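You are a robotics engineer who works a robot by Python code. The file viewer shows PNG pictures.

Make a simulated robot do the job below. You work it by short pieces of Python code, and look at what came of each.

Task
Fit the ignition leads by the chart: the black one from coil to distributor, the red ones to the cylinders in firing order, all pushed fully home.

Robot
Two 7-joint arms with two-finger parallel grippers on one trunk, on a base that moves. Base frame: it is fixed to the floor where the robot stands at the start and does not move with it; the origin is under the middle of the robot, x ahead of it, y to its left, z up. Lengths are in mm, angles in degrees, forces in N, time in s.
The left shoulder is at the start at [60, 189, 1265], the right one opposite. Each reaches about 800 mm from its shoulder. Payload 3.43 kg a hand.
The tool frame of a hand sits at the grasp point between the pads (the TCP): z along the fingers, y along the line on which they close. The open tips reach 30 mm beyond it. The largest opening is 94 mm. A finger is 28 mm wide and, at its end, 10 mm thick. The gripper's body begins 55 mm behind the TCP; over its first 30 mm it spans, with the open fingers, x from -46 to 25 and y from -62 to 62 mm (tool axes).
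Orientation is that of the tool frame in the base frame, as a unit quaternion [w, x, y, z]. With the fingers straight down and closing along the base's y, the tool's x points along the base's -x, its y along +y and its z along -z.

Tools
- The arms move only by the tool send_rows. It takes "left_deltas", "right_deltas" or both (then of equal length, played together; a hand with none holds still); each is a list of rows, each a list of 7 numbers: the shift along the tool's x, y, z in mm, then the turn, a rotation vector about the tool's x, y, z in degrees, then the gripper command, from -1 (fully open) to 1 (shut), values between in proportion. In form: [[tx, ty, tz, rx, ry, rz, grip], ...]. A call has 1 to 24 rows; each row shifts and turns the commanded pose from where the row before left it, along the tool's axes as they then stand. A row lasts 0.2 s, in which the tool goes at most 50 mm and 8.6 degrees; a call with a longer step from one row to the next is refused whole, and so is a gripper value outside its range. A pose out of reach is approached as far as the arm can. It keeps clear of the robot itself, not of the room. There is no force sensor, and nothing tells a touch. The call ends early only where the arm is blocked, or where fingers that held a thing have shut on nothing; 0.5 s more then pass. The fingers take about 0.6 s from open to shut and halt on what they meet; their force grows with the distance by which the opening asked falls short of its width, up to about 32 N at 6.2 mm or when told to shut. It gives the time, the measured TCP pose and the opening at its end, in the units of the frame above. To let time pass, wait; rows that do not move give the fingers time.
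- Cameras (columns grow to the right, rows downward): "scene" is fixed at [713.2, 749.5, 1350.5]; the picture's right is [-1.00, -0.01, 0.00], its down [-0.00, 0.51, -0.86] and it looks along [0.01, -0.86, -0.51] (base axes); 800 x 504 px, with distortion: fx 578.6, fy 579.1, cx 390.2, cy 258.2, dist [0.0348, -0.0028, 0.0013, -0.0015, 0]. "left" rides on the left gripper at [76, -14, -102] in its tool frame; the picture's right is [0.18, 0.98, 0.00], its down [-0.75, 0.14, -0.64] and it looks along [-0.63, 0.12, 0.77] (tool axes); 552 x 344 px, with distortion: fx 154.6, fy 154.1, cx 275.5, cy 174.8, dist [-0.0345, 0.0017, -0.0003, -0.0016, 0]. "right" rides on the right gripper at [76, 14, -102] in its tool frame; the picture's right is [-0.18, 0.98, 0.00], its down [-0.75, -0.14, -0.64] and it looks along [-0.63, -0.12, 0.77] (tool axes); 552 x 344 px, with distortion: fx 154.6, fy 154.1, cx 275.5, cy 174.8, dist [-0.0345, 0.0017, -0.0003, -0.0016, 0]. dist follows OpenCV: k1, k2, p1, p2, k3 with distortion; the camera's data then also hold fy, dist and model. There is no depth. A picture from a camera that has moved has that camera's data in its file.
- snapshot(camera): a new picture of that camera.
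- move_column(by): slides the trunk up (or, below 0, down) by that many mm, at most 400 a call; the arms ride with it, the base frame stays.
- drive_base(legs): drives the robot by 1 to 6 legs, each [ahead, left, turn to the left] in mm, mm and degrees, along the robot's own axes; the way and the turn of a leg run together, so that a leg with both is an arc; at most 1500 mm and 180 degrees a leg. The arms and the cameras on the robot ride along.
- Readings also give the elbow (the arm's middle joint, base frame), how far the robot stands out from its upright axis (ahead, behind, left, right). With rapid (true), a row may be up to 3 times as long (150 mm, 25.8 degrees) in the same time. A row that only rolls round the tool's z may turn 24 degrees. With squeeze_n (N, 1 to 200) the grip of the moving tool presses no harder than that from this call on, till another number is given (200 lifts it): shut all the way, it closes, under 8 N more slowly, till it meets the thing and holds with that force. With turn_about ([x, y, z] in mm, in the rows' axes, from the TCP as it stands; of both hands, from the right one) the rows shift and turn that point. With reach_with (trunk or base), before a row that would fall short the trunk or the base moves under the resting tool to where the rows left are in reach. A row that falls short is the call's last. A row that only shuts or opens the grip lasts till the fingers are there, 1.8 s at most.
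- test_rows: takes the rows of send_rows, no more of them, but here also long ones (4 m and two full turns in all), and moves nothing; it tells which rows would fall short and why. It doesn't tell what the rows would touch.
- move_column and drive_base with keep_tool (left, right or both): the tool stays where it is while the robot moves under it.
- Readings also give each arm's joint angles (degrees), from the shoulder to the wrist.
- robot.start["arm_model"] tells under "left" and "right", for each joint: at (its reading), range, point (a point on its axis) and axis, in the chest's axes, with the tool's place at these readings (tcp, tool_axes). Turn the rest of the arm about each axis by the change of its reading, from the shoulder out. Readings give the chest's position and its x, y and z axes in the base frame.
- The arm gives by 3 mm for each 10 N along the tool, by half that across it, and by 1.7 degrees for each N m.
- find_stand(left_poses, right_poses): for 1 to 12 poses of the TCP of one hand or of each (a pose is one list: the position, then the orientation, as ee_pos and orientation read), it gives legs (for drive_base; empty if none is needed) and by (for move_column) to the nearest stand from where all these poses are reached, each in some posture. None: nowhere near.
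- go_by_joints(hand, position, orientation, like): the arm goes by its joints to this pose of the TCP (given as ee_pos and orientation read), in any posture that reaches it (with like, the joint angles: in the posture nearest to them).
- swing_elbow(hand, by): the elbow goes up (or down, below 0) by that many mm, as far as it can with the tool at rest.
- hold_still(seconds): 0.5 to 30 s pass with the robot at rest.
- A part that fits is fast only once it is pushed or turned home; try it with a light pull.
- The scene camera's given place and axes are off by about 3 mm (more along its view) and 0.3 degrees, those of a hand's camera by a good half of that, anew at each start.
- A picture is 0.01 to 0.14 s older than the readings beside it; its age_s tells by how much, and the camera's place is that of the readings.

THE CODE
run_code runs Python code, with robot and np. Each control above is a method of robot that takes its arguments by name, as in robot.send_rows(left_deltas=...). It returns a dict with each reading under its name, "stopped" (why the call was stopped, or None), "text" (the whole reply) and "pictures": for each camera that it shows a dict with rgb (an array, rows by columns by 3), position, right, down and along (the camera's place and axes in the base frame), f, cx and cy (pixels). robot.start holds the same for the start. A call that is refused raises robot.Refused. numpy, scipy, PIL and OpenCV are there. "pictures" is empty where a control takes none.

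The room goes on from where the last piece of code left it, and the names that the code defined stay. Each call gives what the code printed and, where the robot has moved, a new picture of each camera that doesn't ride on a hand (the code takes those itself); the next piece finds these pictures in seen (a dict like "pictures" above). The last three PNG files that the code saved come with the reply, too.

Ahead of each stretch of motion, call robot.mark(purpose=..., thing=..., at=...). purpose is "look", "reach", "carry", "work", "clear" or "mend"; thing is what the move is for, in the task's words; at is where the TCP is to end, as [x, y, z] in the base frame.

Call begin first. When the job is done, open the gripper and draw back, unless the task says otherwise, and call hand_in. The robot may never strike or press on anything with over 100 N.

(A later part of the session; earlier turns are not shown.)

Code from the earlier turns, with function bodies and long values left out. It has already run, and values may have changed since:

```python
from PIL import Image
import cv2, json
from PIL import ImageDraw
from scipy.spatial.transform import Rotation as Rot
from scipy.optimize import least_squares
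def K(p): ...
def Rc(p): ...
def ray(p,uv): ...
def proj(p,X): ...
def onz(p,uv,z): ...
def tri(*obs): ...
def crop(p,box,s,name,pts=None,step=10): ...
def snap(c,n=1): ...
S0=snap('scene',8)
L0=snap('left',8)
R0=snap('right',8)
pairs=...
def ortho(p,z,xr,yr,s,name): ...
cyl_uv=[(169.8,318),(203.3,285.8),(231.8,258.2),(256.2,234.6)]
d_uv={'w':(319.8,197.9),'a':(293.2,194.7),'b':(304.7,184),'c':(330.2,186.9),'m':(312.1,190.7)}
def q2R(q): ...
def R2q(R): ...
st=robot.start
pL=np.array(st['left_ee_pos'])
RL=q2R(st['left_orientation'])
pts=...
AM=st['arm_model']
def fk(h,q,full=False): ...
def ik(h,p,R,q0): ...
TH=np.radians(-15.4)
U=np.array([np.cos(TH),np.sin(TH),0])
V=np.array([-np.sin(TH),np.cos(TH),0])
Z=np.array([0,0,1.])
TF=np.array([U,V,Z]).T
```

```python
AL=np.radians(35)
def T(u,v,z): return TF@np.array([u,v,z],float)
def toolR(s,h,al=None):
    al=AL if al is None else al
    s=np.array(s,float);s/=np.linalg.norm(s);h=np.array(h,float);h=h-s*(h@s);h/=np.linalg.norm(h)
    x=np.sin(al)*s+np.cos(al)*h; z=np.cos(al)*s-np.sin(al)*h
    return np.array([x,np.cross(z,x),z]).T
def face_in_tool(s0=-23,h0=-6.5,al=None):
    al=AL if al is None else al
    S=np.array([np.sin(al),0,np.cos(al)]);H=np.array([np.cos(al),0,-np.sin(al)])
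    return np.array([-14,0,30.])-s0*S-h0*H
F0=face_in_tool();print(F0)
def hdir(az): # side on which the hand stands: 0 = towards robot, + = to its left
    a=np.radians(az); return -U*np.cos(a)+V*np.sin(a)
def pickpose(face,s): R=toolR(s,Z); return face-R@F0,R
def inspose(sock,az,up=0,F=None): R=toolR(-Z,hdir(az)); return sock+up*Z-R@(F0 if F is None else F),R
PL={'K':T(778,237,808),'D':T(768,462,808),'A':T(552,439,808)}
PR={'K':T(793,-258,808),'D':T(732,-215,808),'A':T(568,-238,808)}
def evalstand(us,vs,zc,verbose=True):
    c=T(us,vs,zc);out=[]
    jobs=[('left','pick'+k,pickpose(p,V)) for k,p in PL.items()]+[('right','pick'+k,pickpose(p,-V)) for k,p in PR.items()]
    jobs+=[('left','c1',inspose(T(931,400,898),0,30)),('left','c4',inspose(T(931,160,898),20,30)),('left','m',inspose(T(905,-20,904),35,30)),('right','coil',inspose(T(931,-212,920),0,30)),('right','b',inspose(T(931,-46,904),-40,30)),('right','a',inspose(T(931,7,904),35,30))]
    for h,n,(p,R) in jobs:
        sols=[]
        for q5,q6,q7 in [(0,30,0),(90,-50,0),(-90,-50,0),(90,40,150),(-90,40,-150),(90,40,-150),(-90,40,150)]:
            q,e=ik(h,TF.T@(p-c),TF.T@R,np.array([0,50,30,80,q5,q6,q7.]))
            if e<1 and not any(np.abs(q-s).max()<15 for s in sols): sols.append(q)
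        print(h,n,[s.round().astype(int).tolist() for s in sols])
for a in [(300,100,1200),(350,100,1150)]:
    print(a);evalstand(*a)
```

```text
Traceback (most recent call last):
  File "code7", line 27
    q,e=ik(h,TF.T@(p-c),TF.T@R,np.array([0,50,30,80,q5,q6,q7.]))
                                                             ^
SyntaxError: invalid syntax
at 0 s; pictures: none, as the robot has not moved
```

```python
AL=np.radians(35)
def T(u,v,z): return TF@np.array([u,v,z],float)
def toolR(s,h,al=None):
    al=AL if al is None else al
    s=np.array(s,float);s/=np.linalg.norm(s);h=np.array(h,float);h=h-s*(h@s);h/=np.linalg.norm(h)
    x=np.sin(al)*s+np.cos(al)*h; z=np.cos(al)*s-np.sin(al)*h
    return np.array([x,np.cross(z,x),z]).T
def face_in_tool(s0=-23,h0=-6.5,al=None):
    al=AL if al is None else al
    S=np.array([np.sin(al),0,np.cos(al)]);H=np.array([np.cos(al),0,-np.sin(al)])
    return np.array([-14,0,30.])-s0*S-h0*H
F0=face_in_tool();print(F0)
def hdir(az): # side on which the hand stands: 0 = towards robot, + = to its left
    a=np.radians(az); return -U*np.cos(a)+V*np.sin(a)
def pickpose(face,s): R=toolR(s,Z); return face-R@F0,R
def inspose(sock,az,up=0,F=None): R=toolR(-Z,hdir(az)); return sock+up*Z-R@(F0 if F is None else F),R
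PL={'K':T(778,237,808),'D':T(768,462,808),'A':T(552,439,808)}
PR={'K':T(793,-258,808),'D':T(732,-215,808),'A':T(568,-238,808)}
def evalstand(us,vs,zc,verbose=True):
    c=T(us,vs,zc);out=[]
    jobs=[('left','pick'+k,pickpose(p,V)) for k,p in PL.items()]+[('right','pick'+k,pickpose(p,-V)) for k,p in PR.items()]
    jobs+=[('left','c1',inspose(T(931,400,898),0,30)),('left','c4',inspose(T(931,160,898),20,30)),('left','m',inspose(T(905,-20,904),35,30)),('right','coil',inspose(T(931,-212,920),0,30)),('right','b',inspose(T(931,-46,904),-40,30)),('right','a',inspose(T(931,7,904),35,30))]
    for h,n,(p,R) in jobs:
        sols=[]
        for q5,q6,q7 in [(0,30,0),(90,-50,0),(-90,-50,0),(90,40,150),(-90,40,-150),(90,40,-150),(-90,40,150)]:
            q,e=ik(h,TF.T@(p-c),TF.T@R,np.array([0.,50,30,80,q5,q6,q7]))
            if e<1 and not any(np.abs(q-s).max()<15 for s in sols): sols.append(q)
        print(h,n,[s.round().astype(int).tolist() for s in sols])
for a in [(300,100,1200),(350,100,1150)]:
    print(a);evalstand(*a)
```

```text
[ 4.52  0.   45.11]
(300, 100, 1200)
left pickK [[-32, 82, 28, 31, 135, -80, 147], [-32, 89, 8, 49, 134, -77, 150]]
left pickD [[-5, 58, 71, 18, 114, -64, 143], [-5, 72, 25, 68, 105, -58, 161]]
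left pickA [[-16, 56, 50, 96, -91, 52, 28], [-16, 62, 41, 103, 87, -52, -148]]
right pickK [[-5, 64, 60, 21, 115, -64, 141], [-5, 76, 19, 64, 108, -59, 156]]
right pickD [[-12, 52, 78, 22, 118, -65, 149], [-12, 62, 42, 63, 111, -59, 165]]
right pickA [[-16, 58, 46, 97, -90, 52, 26], [-16, 47, 65, 83, -85, 52, 17], [-16, 61, 40, 101, 89, -52, -152]]
left c1 [[14, 39, 34, 72, 82, 8, -94], [14, 47, 17, 84, -75, -8, 63], [14, 41, 30, 75, -91, -8, 79]]
left c4 [[-10, 38, 38, 68, 70, 6, -78], [-10, 48, 16, 84, -65, -6, 57], [-10, 40, 32, 72, -95, -6, 87]]
left m [[-28, 49, 23, 65, 29, 8, -35], [-28, 61, -2, 83, -134, -6, 128], [-28, 56, 7, 77, 41, 6, -46]]
right coil [[16, 39, 28, 76, 72, 9, -85], [16, 43, 20, 82, -98, -9, 85]]
right b [[6, 46, 24, 72, 66, 27, -103], [6, 52, 11, 81, -111, -26, 73], [6, 37, 45, 55, -123, -29, 87]]
right a [[-21, 52, 18, 68, -57, 34, 103], [-21, 51, 20, 68, 123, -34, -77]]
(350, 100, 1150)
left pickK [[-35, 56, 58, 30, 137, -80, 150], [-35, 68, 21, 66, 135, -71, 159]]
left pickD [[-5, 77, -11, 111, -83, 55, -3], [-5, 36, 76, 45, 109, -60, 154], [-5, 49, 47, 73, 103, -57, 166]]
left pickA [[-22, 47, 54, 111, -93, 50, 39], [-22, 29, 77, 96, -84, 50, 26], [-22, 48, 52, 112, 86, -50, -140]]
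right pickK [[-6, 39, 80, 31, 113, -63, 146], [-6, 56, 34, 76, 105, -57, 164]]
right pickD [[-14, 65, 12, 104, -77, 55, 2], [-14, 32, 80, 51, 115, -61, 160], [-14, 40, 62, 68, 111, -58, 168]]
right pickA [[-20, 46, 53, 109, -91, 50, 35], [-20, 32, 72, 96, -85, 51, 25], [-20, 46, 52, 110, 88, -50, -145]]
left c1 [[16, 23, 40, 83, 88, 9, -101], [16, 33, 20, 97, -67, -10, 54]]
left c4 [[-12, 17, 51, 74, 60, 5, -67], [-12, 33, 20, 97, -46, -7, 39], [-12, 21, 44, 80, 81, 5, -88], [-12, 26, 35, 87, -70, -5, 63]]
left m [[-31, 35, 25, 80, 28, 5, -31], [-31, 48, -2, 97, -115, -3, 112]]
right coil [[18, 17, 46, 78, 61, 12, -75], [18, 35, 10, 102, -82, -10, 67], [18, 29, 23, 94, 88, 10, -102]]
right b [[6, 31, 26, 88, 71, 26, -109], [6, 36, 16, 95, -106, -26, 67]]
right a [[-23, 36, 23, 82, -60, 34, 108], [-23, 39, 18, 86, 119, -34, -70]]
at 0 s; pictures: none, as the robot has not moved
```

```python
for n,a,b in [('rleg',(188,62),(240,95)),('lleg',(291,112),(345,106))]:
    print(n,onz(L0,a,0)@TF,onz(R0,b,0)@TF)
print('base top',[onz(R0,u,250) for u in [(252,10),(275,42),(320,32),(339,5)]])
AL=np.radians(42);F0=face_in_tool(-22);print(F0)
def evalstand(us,vs,zc,which):
    c=T(us,vs,zc)
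    if which=='K':
        jobs=[('left','pickK',pickpose(PL['K'],V)),('right','pickK',pickpose(PR['K'],-V)),('left','m',inspose(T(905,-20,904),30,30)),('right','coil',inspose(T(931,-212,920),-10,30))]
    else:
        jobs=[('left','pick'+k,pickpose(PL[k],V)) for k in 'DA']+[('right','pick'+k,pickpose(PR[k],-V)) for k in 'DA']
        jobs+=[('left','c1',inspose(T(931,400,898),0,30)),('left','c4',inspose(T(931,160,898),25,30)),('right','b',inspose(T(931,-46,904),-40,30)),('right','a',inspose(T(931,7,904),30,30)),('right','w',inspose(T(879,7,904),0,30))]
    for h,n,(p,R) in jobs:
        q,e=ik(h,TF.T@(p-c),TF.T@R,np.array([0.,50,30,80,-80 if 'pick' in n else 0,30,0]))
        print('  ',h,n,q.round(),round(e,1))
for a in [(350,0,1150,'K'),(350,50,1150,'K'),(380,20,1150,'K'),(350,0,1100,'K'),(350,110,1150,'R'),(350,110,1100,'R'),(380,110,1265,'R'),(380,0,1265,'K')]:
    print(a);evalstand(*a)
```

```text
rleg [ 568.81 -270.37    0.  ] [ 553.75 -281.62    0.  ]
lleg [559.37 491.79   0.  ] [561.05 491.99   0.  ]
base top [array([  95.96, -195.32,  250.  ]), array([ 222.57, -118.63,  250.  ]), array([223.18,  92.17, 250.  ]), array([146.04, 175.35, 250.  ])]
[ 5.55  0.   42.  ]
(350, 0, 1150, 'K')
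   left pickK [-21.  59.  21.  86. -60.  54. -16.] 0.0
   right pickK [-17.  61.  19.  86. -62.  54. -17.] 0.0
   left m [-20.  19.  47.  84. -33. -13.  25.] 0.0
   right coil [   8.    5.   65.   73.  104.   12. -118.] 0.0
(350, 50, 1150, 'K')
   left pickK [-27.  77. -12. 101. -54.  55. -15.] 2.1
   right pickK [-10.  63.  13.  93. -71.  51. -14.] 0.0
   left m [-27.  25.  40.  83. -14. -10.  11.] 0.0
   right coil [  16.    7.   65.   69.   90.   17. -110.] 0.0
(380, 20, 1150, 'K')
   left pickK [-25.  56.  26.  88. -57.  53. -12.] 0.0
   right pickK [-15.  55.  26.  90. -67.  51. -11.] 0.0
   left m [-24.  22.  37.  96. -13. -17.   8.] 0.0
   right coil [  12.    0.   67.   79.  110.   15. -127.] 0.0
(350, 0, 1100, 'K')
   left pickK [-21.  57.   9. 100. -59.  55. -17.] 0.0
   right pickK [-17.  58.   8.  98. -61.  54. -19.] 0.0
   left m [-20.   5.  58.  74.  84.   7. -92.] 0.0
   right coil [   8.   15.   32.   97.  112.   13. -126.] 0.0
(350, 110, 1150, 'R')
   left pickD [ -4.  52.  31.  89. -79.  49. -11.] 0.0
   left pickA [ -18.   41.   55.  114. -101.   46.   42.] 0.0
   right pickD [ -9.  50.  34.  95. -79.  48.  -3.] 0.0
   right pickA [ -10.   38.   58.  111. -104.   49.   36.] 0.0
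   left c1 [ 16.  23.  40.  90. -39. -17.  26.] 0.0
   left c4 [-11.  14.  59.  72. -57. -11.  45.] 0.0
   right b [  10.   30.   31.   88.   88.   31. -129.] 0.0
   right a [-23.  34.  27.  87. -83.  33. 127.] 0.0
   right w [-16.  19.  35. 107.  26. -24. -12.] 0.0
(350, 110, 1100, 'R')
   left pickD [ -4.  45.  28.  96. -76.  50. -15.] 0.0
   left pickA [-18.  22.  61. 119. -93.  45.  31.] 0.0
   right pickD [ -9.  40.  34. 100. -76.  49.  -8.] 0.0
   right pickA [-10.  19.  63. 116. -97.  47.  25.] 0.0
   left c1 [ 16.   4.  61.  74.  87.  10. -99.] 0.0
   left c4 [ -11.    8.   55.   76.   92.   10. -103.] 0.0
   right b [  10.   25.   26.   91.   78.   32. -118.] 0.0
   right a [-23.  28.  25.  89. -74.  34. 116.] 0.0
   right w [-16.  12.  32. 109.  37. -17. -24.] 0.0
(380, 110, 1265, 'R')
   left pickD [ -4.  70.  38.  71. -85.  48.  -2.] 0.0
   left pickA [ -23.   69.   56.   93. -105.   45.   52.] 0.0
   right pickD [-10.  69.  38.  78. -85.  47.   8.] 0.0
   right pickA [ -12.   57.   73.   79. -104.   49.   39.] 0.0
   left c1 [ 17.  29.  64.  70. -27. -26.  11.] 0.0
   left c4 [-12.  36.  51.  79. -19. -28.   7.] 0.0
   right b [ 11.  43.  37.  84. -68. -34.  21.] 0.0
   right a [-25.  47.  33.  84.  75. -35. -25.] 0.0
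   right w [-17.  37.  42. 102.  17. -42.  -0.] 0.0
(380, 0, 1265, 'K')
   left pickK [-22.  76.  28.  69. -62.  51.  -8.] 0.0
   right pickK [-18.  80.  19.  74. -66.  50.  -8.] 0.0
   left m [-21.  39.  43.  87. -11. -30.   4.] 0.0
   right coil [  9.  35.  43.  92. -24. -32.   6.] 0.0
at 0 s; pictures: none, as the robot has not moved
```

```python
AL=np.radians(43);F0=face_in_tool(-22);print(F0)
for v in (50,70):
  for u in (350,380):
    for w in 'KR':
        print(u,v,w);evalstand(u,v,1265,w)
```

```text
[ 5.76  0.   41.66]
350 50 K
   left pickK [-27.  87.   9.  70. -53.  55. -16.] 0.0
   right pickK [-10.  76.  30.  61. -70.  50. -16.] 0.0
   left m [-27.  44.  41.  76.  -6. -23.   3.] 0.0
   right coil [ 16.  40.  39.  84. -38. -29.  15.] 0.0
350 50 R
   left pickD [  6.  75.  29.  71. -91.  47.  -8.] 0.0
   left pickA [   6.   54.   76.   76. -117.   54.   31.] 0.0
   right pickD [-19.  70.  36.  70. -69.  48.  -4.] 0.0
   right pickA [-28.  69.  45.  94. -92.  40.  41.] 0.0
   left c1 [ 24.  46.  39.  77. -38. -27.  17.] 0.0
   left c4 [ -1.  43.  41.  81. -34. -29.  12.] 0.0
   right b [  2.  44.  40.  76. -63. -31.  26.] 0.0
   right a [-31.  56.  25.  73.  92. -37. -40.] 0.0
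   right w [-25.  40.  40.  91.  30. -35.  -6.] 0.0
380 50 K
   left pickK [-29.  79.  21.  70. -54.  52. -11.] 0.0
   right pickK [-10.  71.  37.  65. -73.  49. -10.] 0.0
   left m [-29.  41.  42.  82.  -2. -28.   1.] 0.0
   right coil [ 17.  37.  42.  90. -35. -33.  10.] 0.0
380 50 R
   left pickD [  7.  68.  42.  68. -94.  47.  -4.] 0.0
   left pickA [   8.   48.   90.   67. -118.   55.   31.] 0.0
   right pickD [-20.  69.  38.  75. -72.  46.   3.] 0.0
   right pickA [-33.  70.  47.  96. -94.  38.  49.] 0.0
   left c1 [ 26.  43.  39.  84. -35. -32.  11.] 0.0
   left c4 [ -2.  39.  46.  85. -29. -34.   8.] 0.0
   right b [  2.  41.  42.  83. -56. -33.  18.] 0.0
   right a [-33.  52.  27.  80.  88. -37. -32.] 0.0
   right w [-28.  39.  39.  98.  30. -40.  -2.] 0.0
350 70 K
   left pickK [-29.  97. -12.  80. -51.  55. -16.] 1.4
   right pickK [ -7.  75.  31.  62. -73.  50. -16.] 0.0
   left m [-29.  46.  39.  74.  -2. -22.   1.] 0.0
   right coil [ 19.  30.  61.  65. -53. -24.  29.] 0.0
350 70 R
   left pickD [  3.  74.  31.  70. -87.  47.  -8.] 0.0
   left pickA [  -2.   55.   73.   78. -111.   52.   34.] 0.0
   right pickD [-15.  71.  35.  72. -73.  47.  -2.] 0.0
   right pickA [-22.  68.  49.  93. -98.  43.  41.] 0.0
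   left c1 [ 22.  41.  48.  72. -35. -26.  16.] 0.0
   left c4 [ -5.  42.  42.  80. -30. -29.  11.] 0.0
   right b [  5.  45.  40.  76. -67. -31.  28.] 0.0
   right a [-29.  54.  28.  74.  88. -36. -37.] 0.0
   right w [-22.  38.  42.  92.  26. -36.  -5.] 0.0
380 70 K
   left pickK [-31.  84.  13.  72. -51.  53. -12.] 0.0
   right pickK [ -7.  71.  37.  65. -76.  48.  -9.] 0.0
   left m [-31.  43.  40.  80.   2. -26.  -1.] 0.0
   right coil [ 20.  38.  40.  90. -39. -33.  12.] 0.0
380 70 R
   left pickD [  3.  68.  41.  70. -92.  47.  -3.] 0.0
   left pickA [  -2.   57.   75.   80. -115.   54.   41.] 0.0
   right pickD [-17.  70.  36.  78. -77.  46.   6.] 0.0
   right pickA [ -27.   69.   50.   95. -100.   41.   50.] 0.0
   left c1 [ 23.  41.  43.  83. -31. -32.   9.] 0.0
   left c4 [ -5.  39.  45.  86. -25. -33.   7.] 0.0
   right b [  5.  42.  41.  83. -60. -34.  18.] 0.0
   right a [-31.  51.  29.  81.  83. -37. -29.] 0.0
   right w [-24.  39.  40. 100.  25. -41.  -1.] 0.0
at 0 s; pictures: none, as the robot has not moved
```

```python
AL=np.radians(44);F0=face_in_tool(-22)
robot.mark(purpose='reach',thing='black lead',at=T(756,215,1121).tolist())
r=robot.drive_base(legs=[[376,15,-15.4]]);print(r['text'])
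S1=snap('scene',8); L1=snap('left',8); R1=snap('right',8)
crop(L1,(0,0,552,344),3,'a.png',step=50);crop(R1,(0,0,552,344),3,'b.png',step=50)
print(robot.snapshot(camera='left').keys())
```

```text
time_s: 2.7
left_ee_pos: [787.4, 7.5, 1122.8]
left_orientation: [0.0, 0.134, 0.991, 0.001]
left_finger_gap: 94.1
left_joint angles: [-6.9, 13.0, 19.3, 114.6, 0.0, 33.1, 6.9]
left_elbow: [626.0, 75.9, 1534.2]
right_ee_pos: [652.2, -248.4, 1098.5]
right_orientation: [0.0, 0.133, 0.991, 0.0]
right_finger_gap: 94.5
right_joint angles: [-11.9, 11.8, 16.4, 130.9, 0.0, 20.9, 11.9]
right_elbow: [526.0, -239.3, 1545.0]
trunk travel left (down, up): [-837.0, 153.0]
robot x, y, heading: [378.6, -38.0, -15.6]
stands out: [430.0, 247.0, 262.0, 266.0]
chest position: [377.6, -35.2, 1264.2]
chest axes: [[0.9643, -0.2649, 0.0008], [0.2649, 0.9643, -0.0001], [-0.0007, 0.0003, 1.0]]
dict_keys(['stopped', 'text', 'taken', 'pictures'])
at 3 s; pictures: scene, a.png, b.png
```

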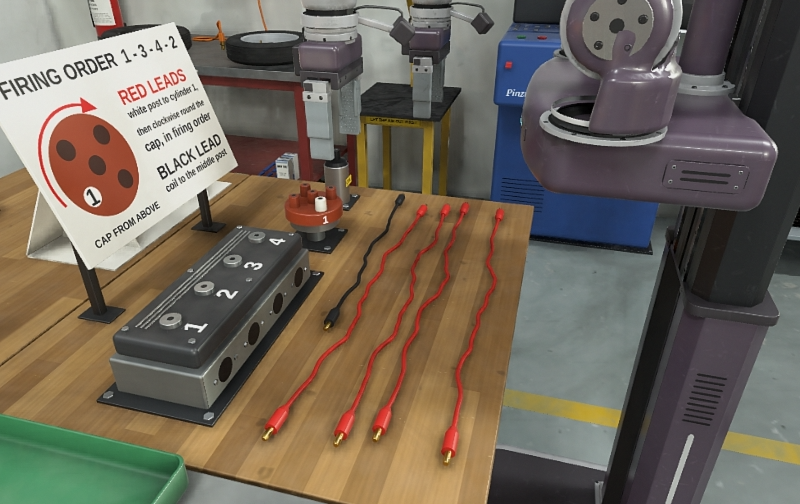

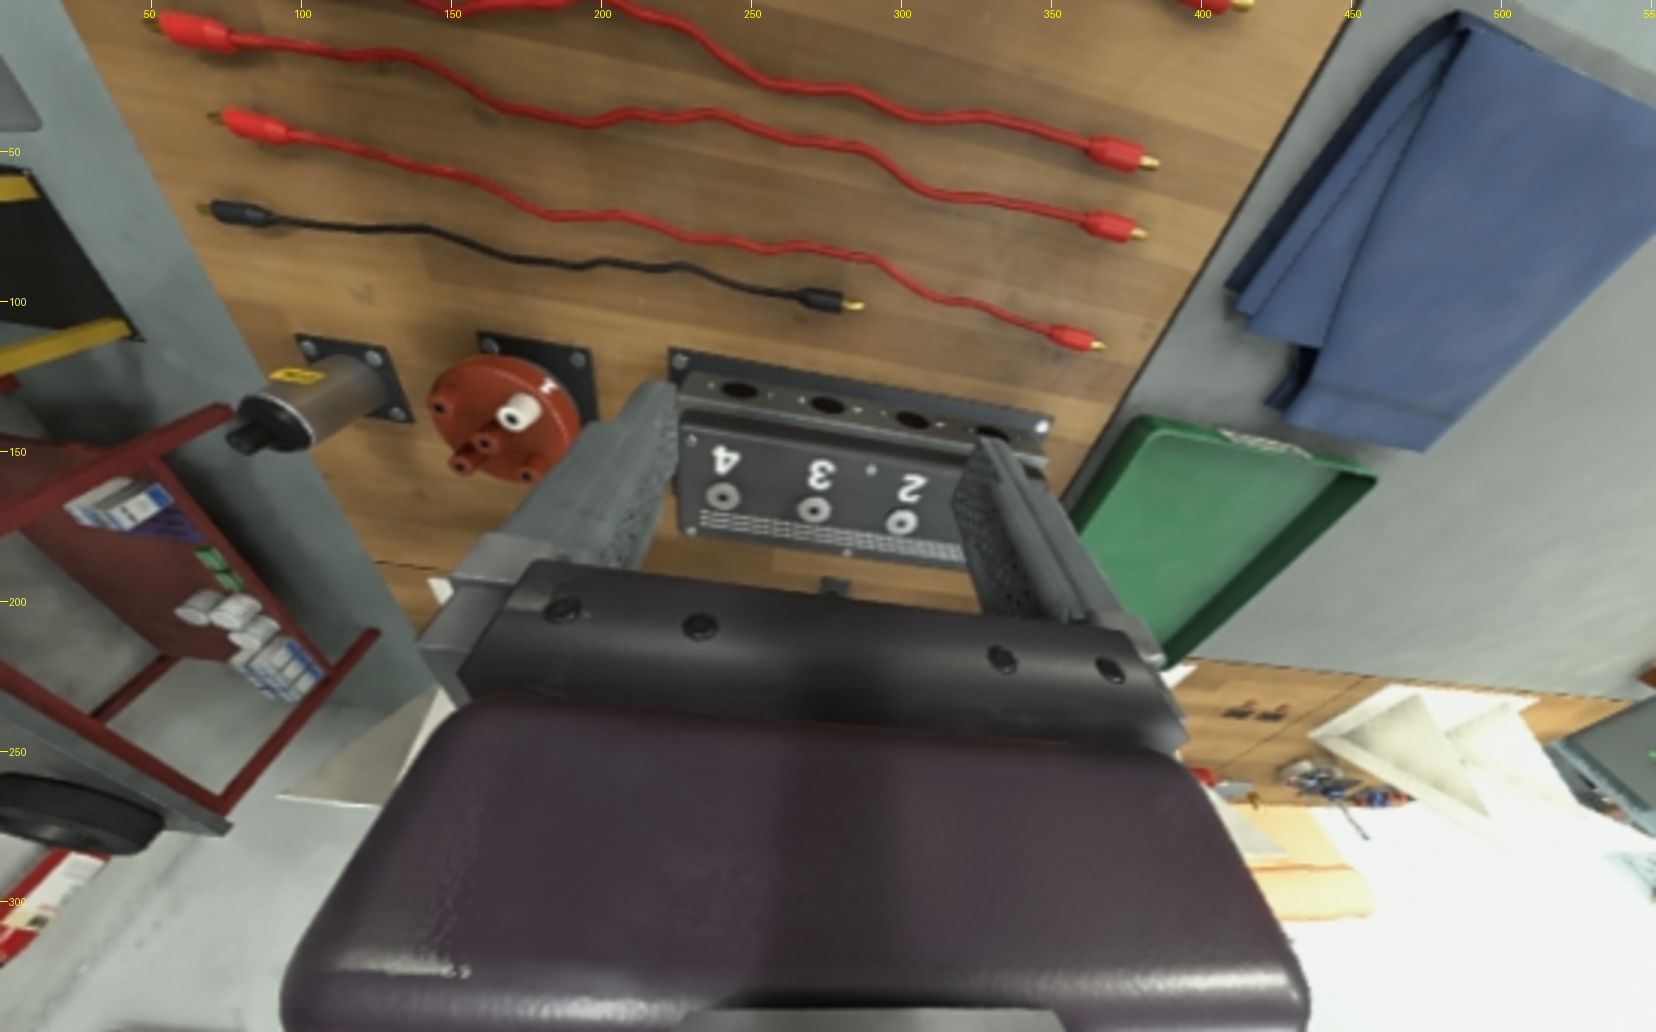

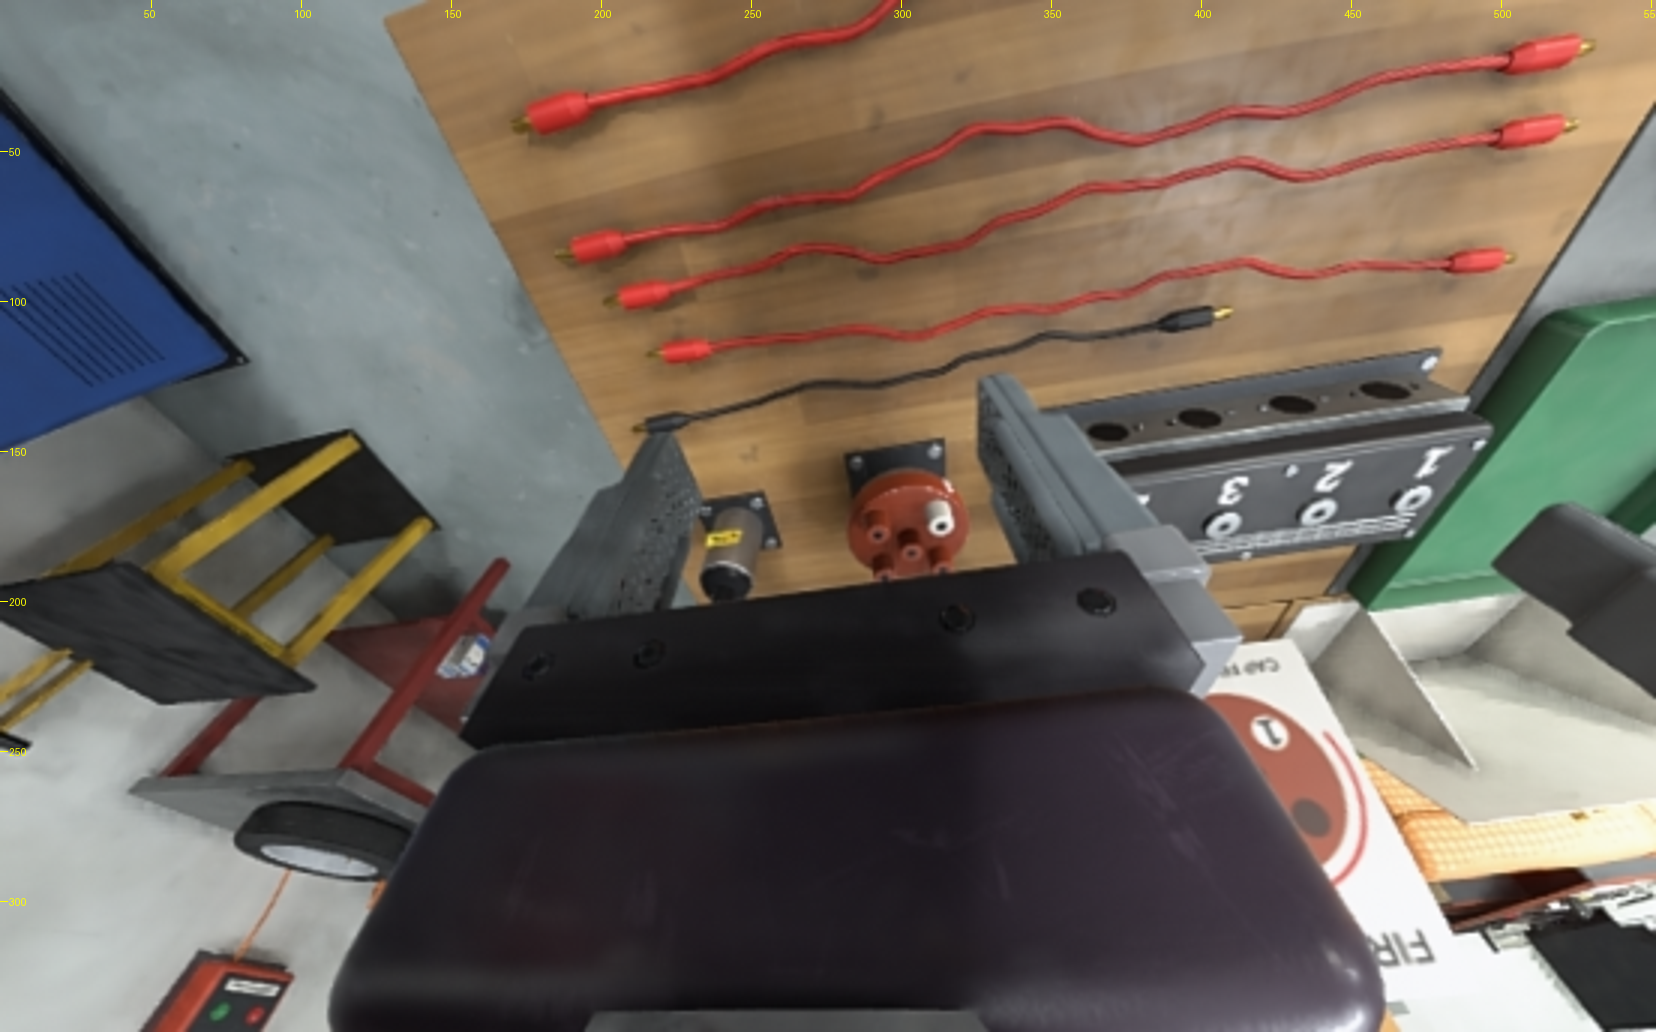

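```python
RD=r; RD1=r
crop(L1,(65,95,205,170),10,'a.png')
crop(L1,(215,90,375,195),9,'b.png')
crop(R1,(205,130,335,205),11,'c.png')
```

```text
at 3 s; pictures: a.png, b.png, c.png
```

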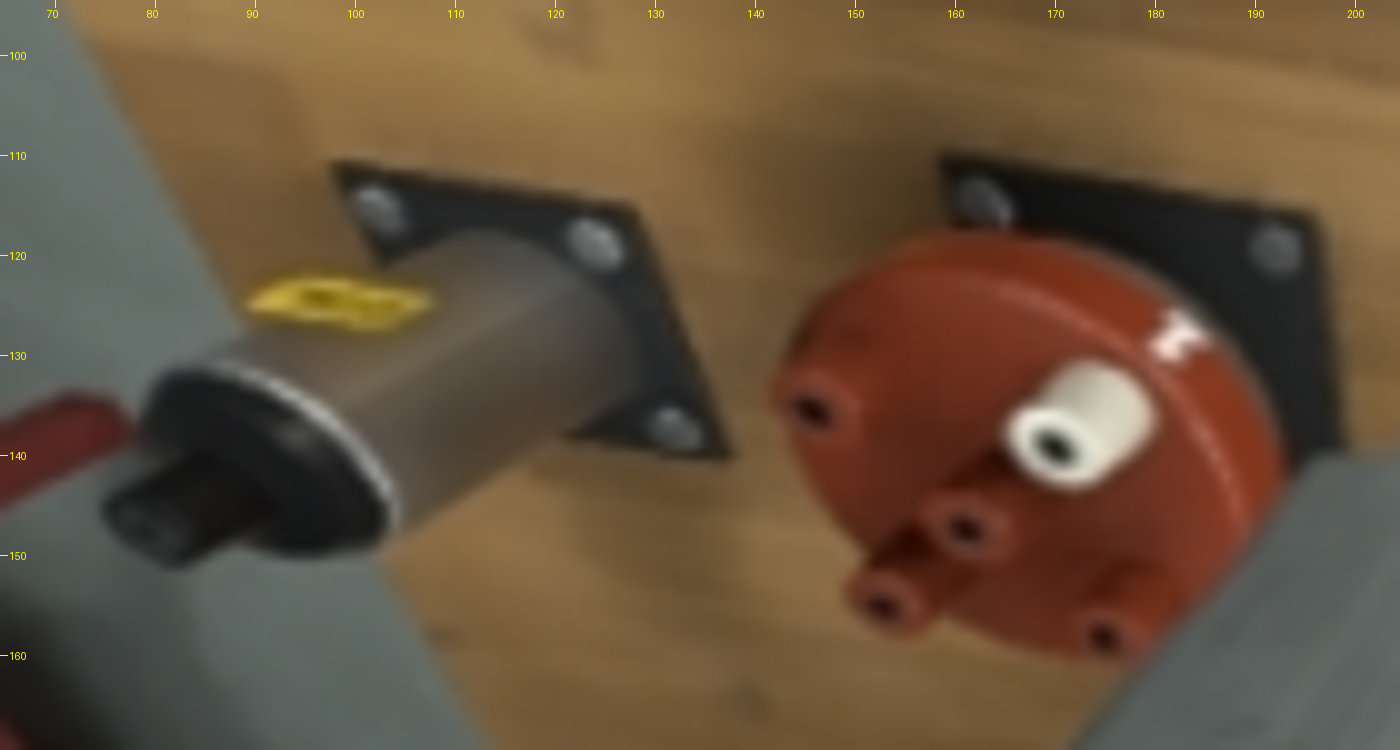

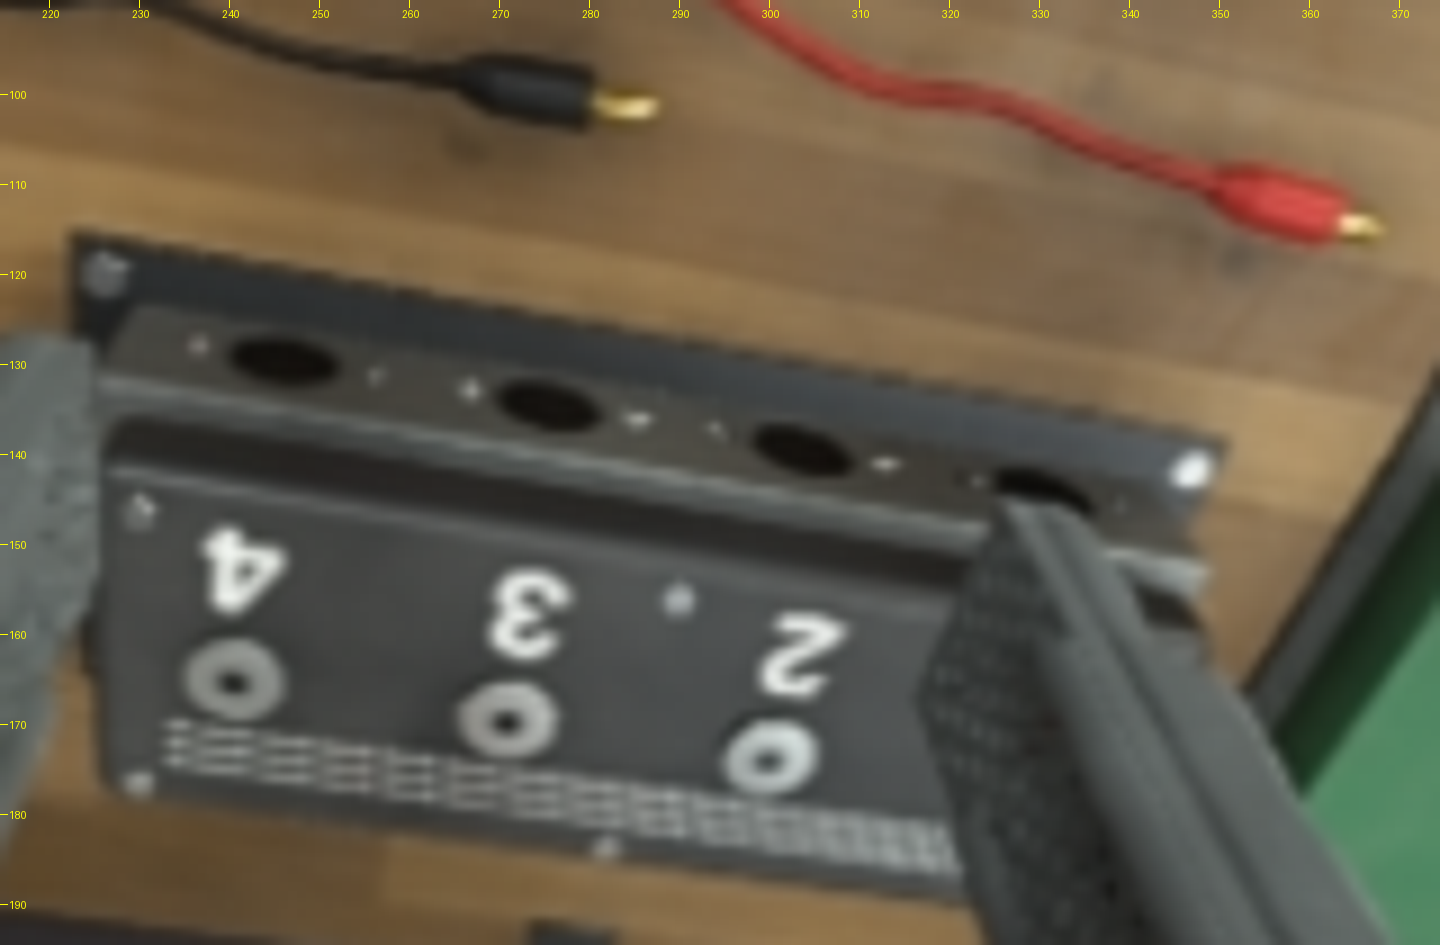

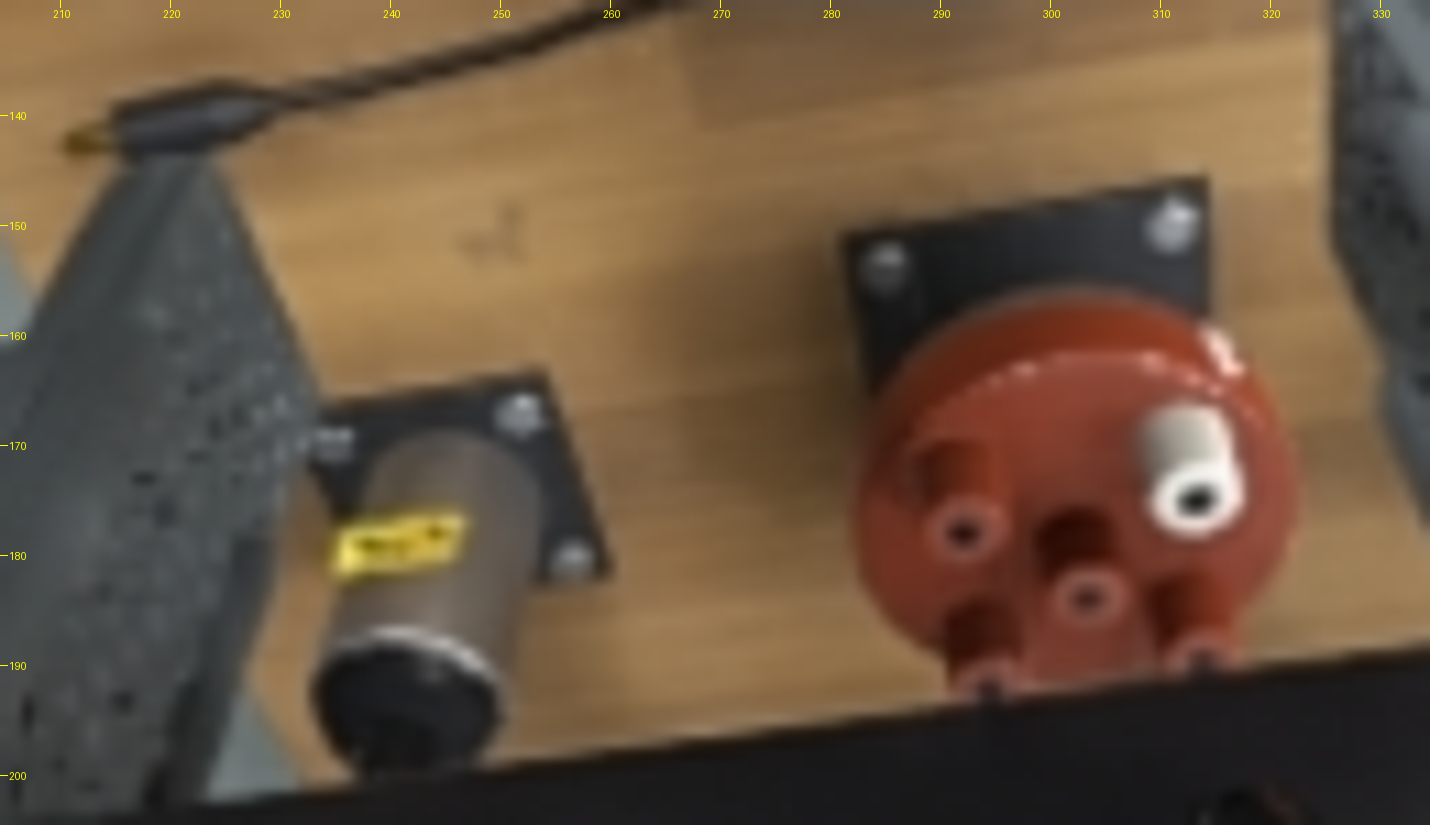

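```python
crop(R1,(375,75,515,195),10,'a.png')
crop(S1,(285,0,505,170),6,'b.png')
crop(S0,(90,330,250,430),8,'c.png')
```

```text
at 3 s; pictures: a.png, b.png, c.png
```

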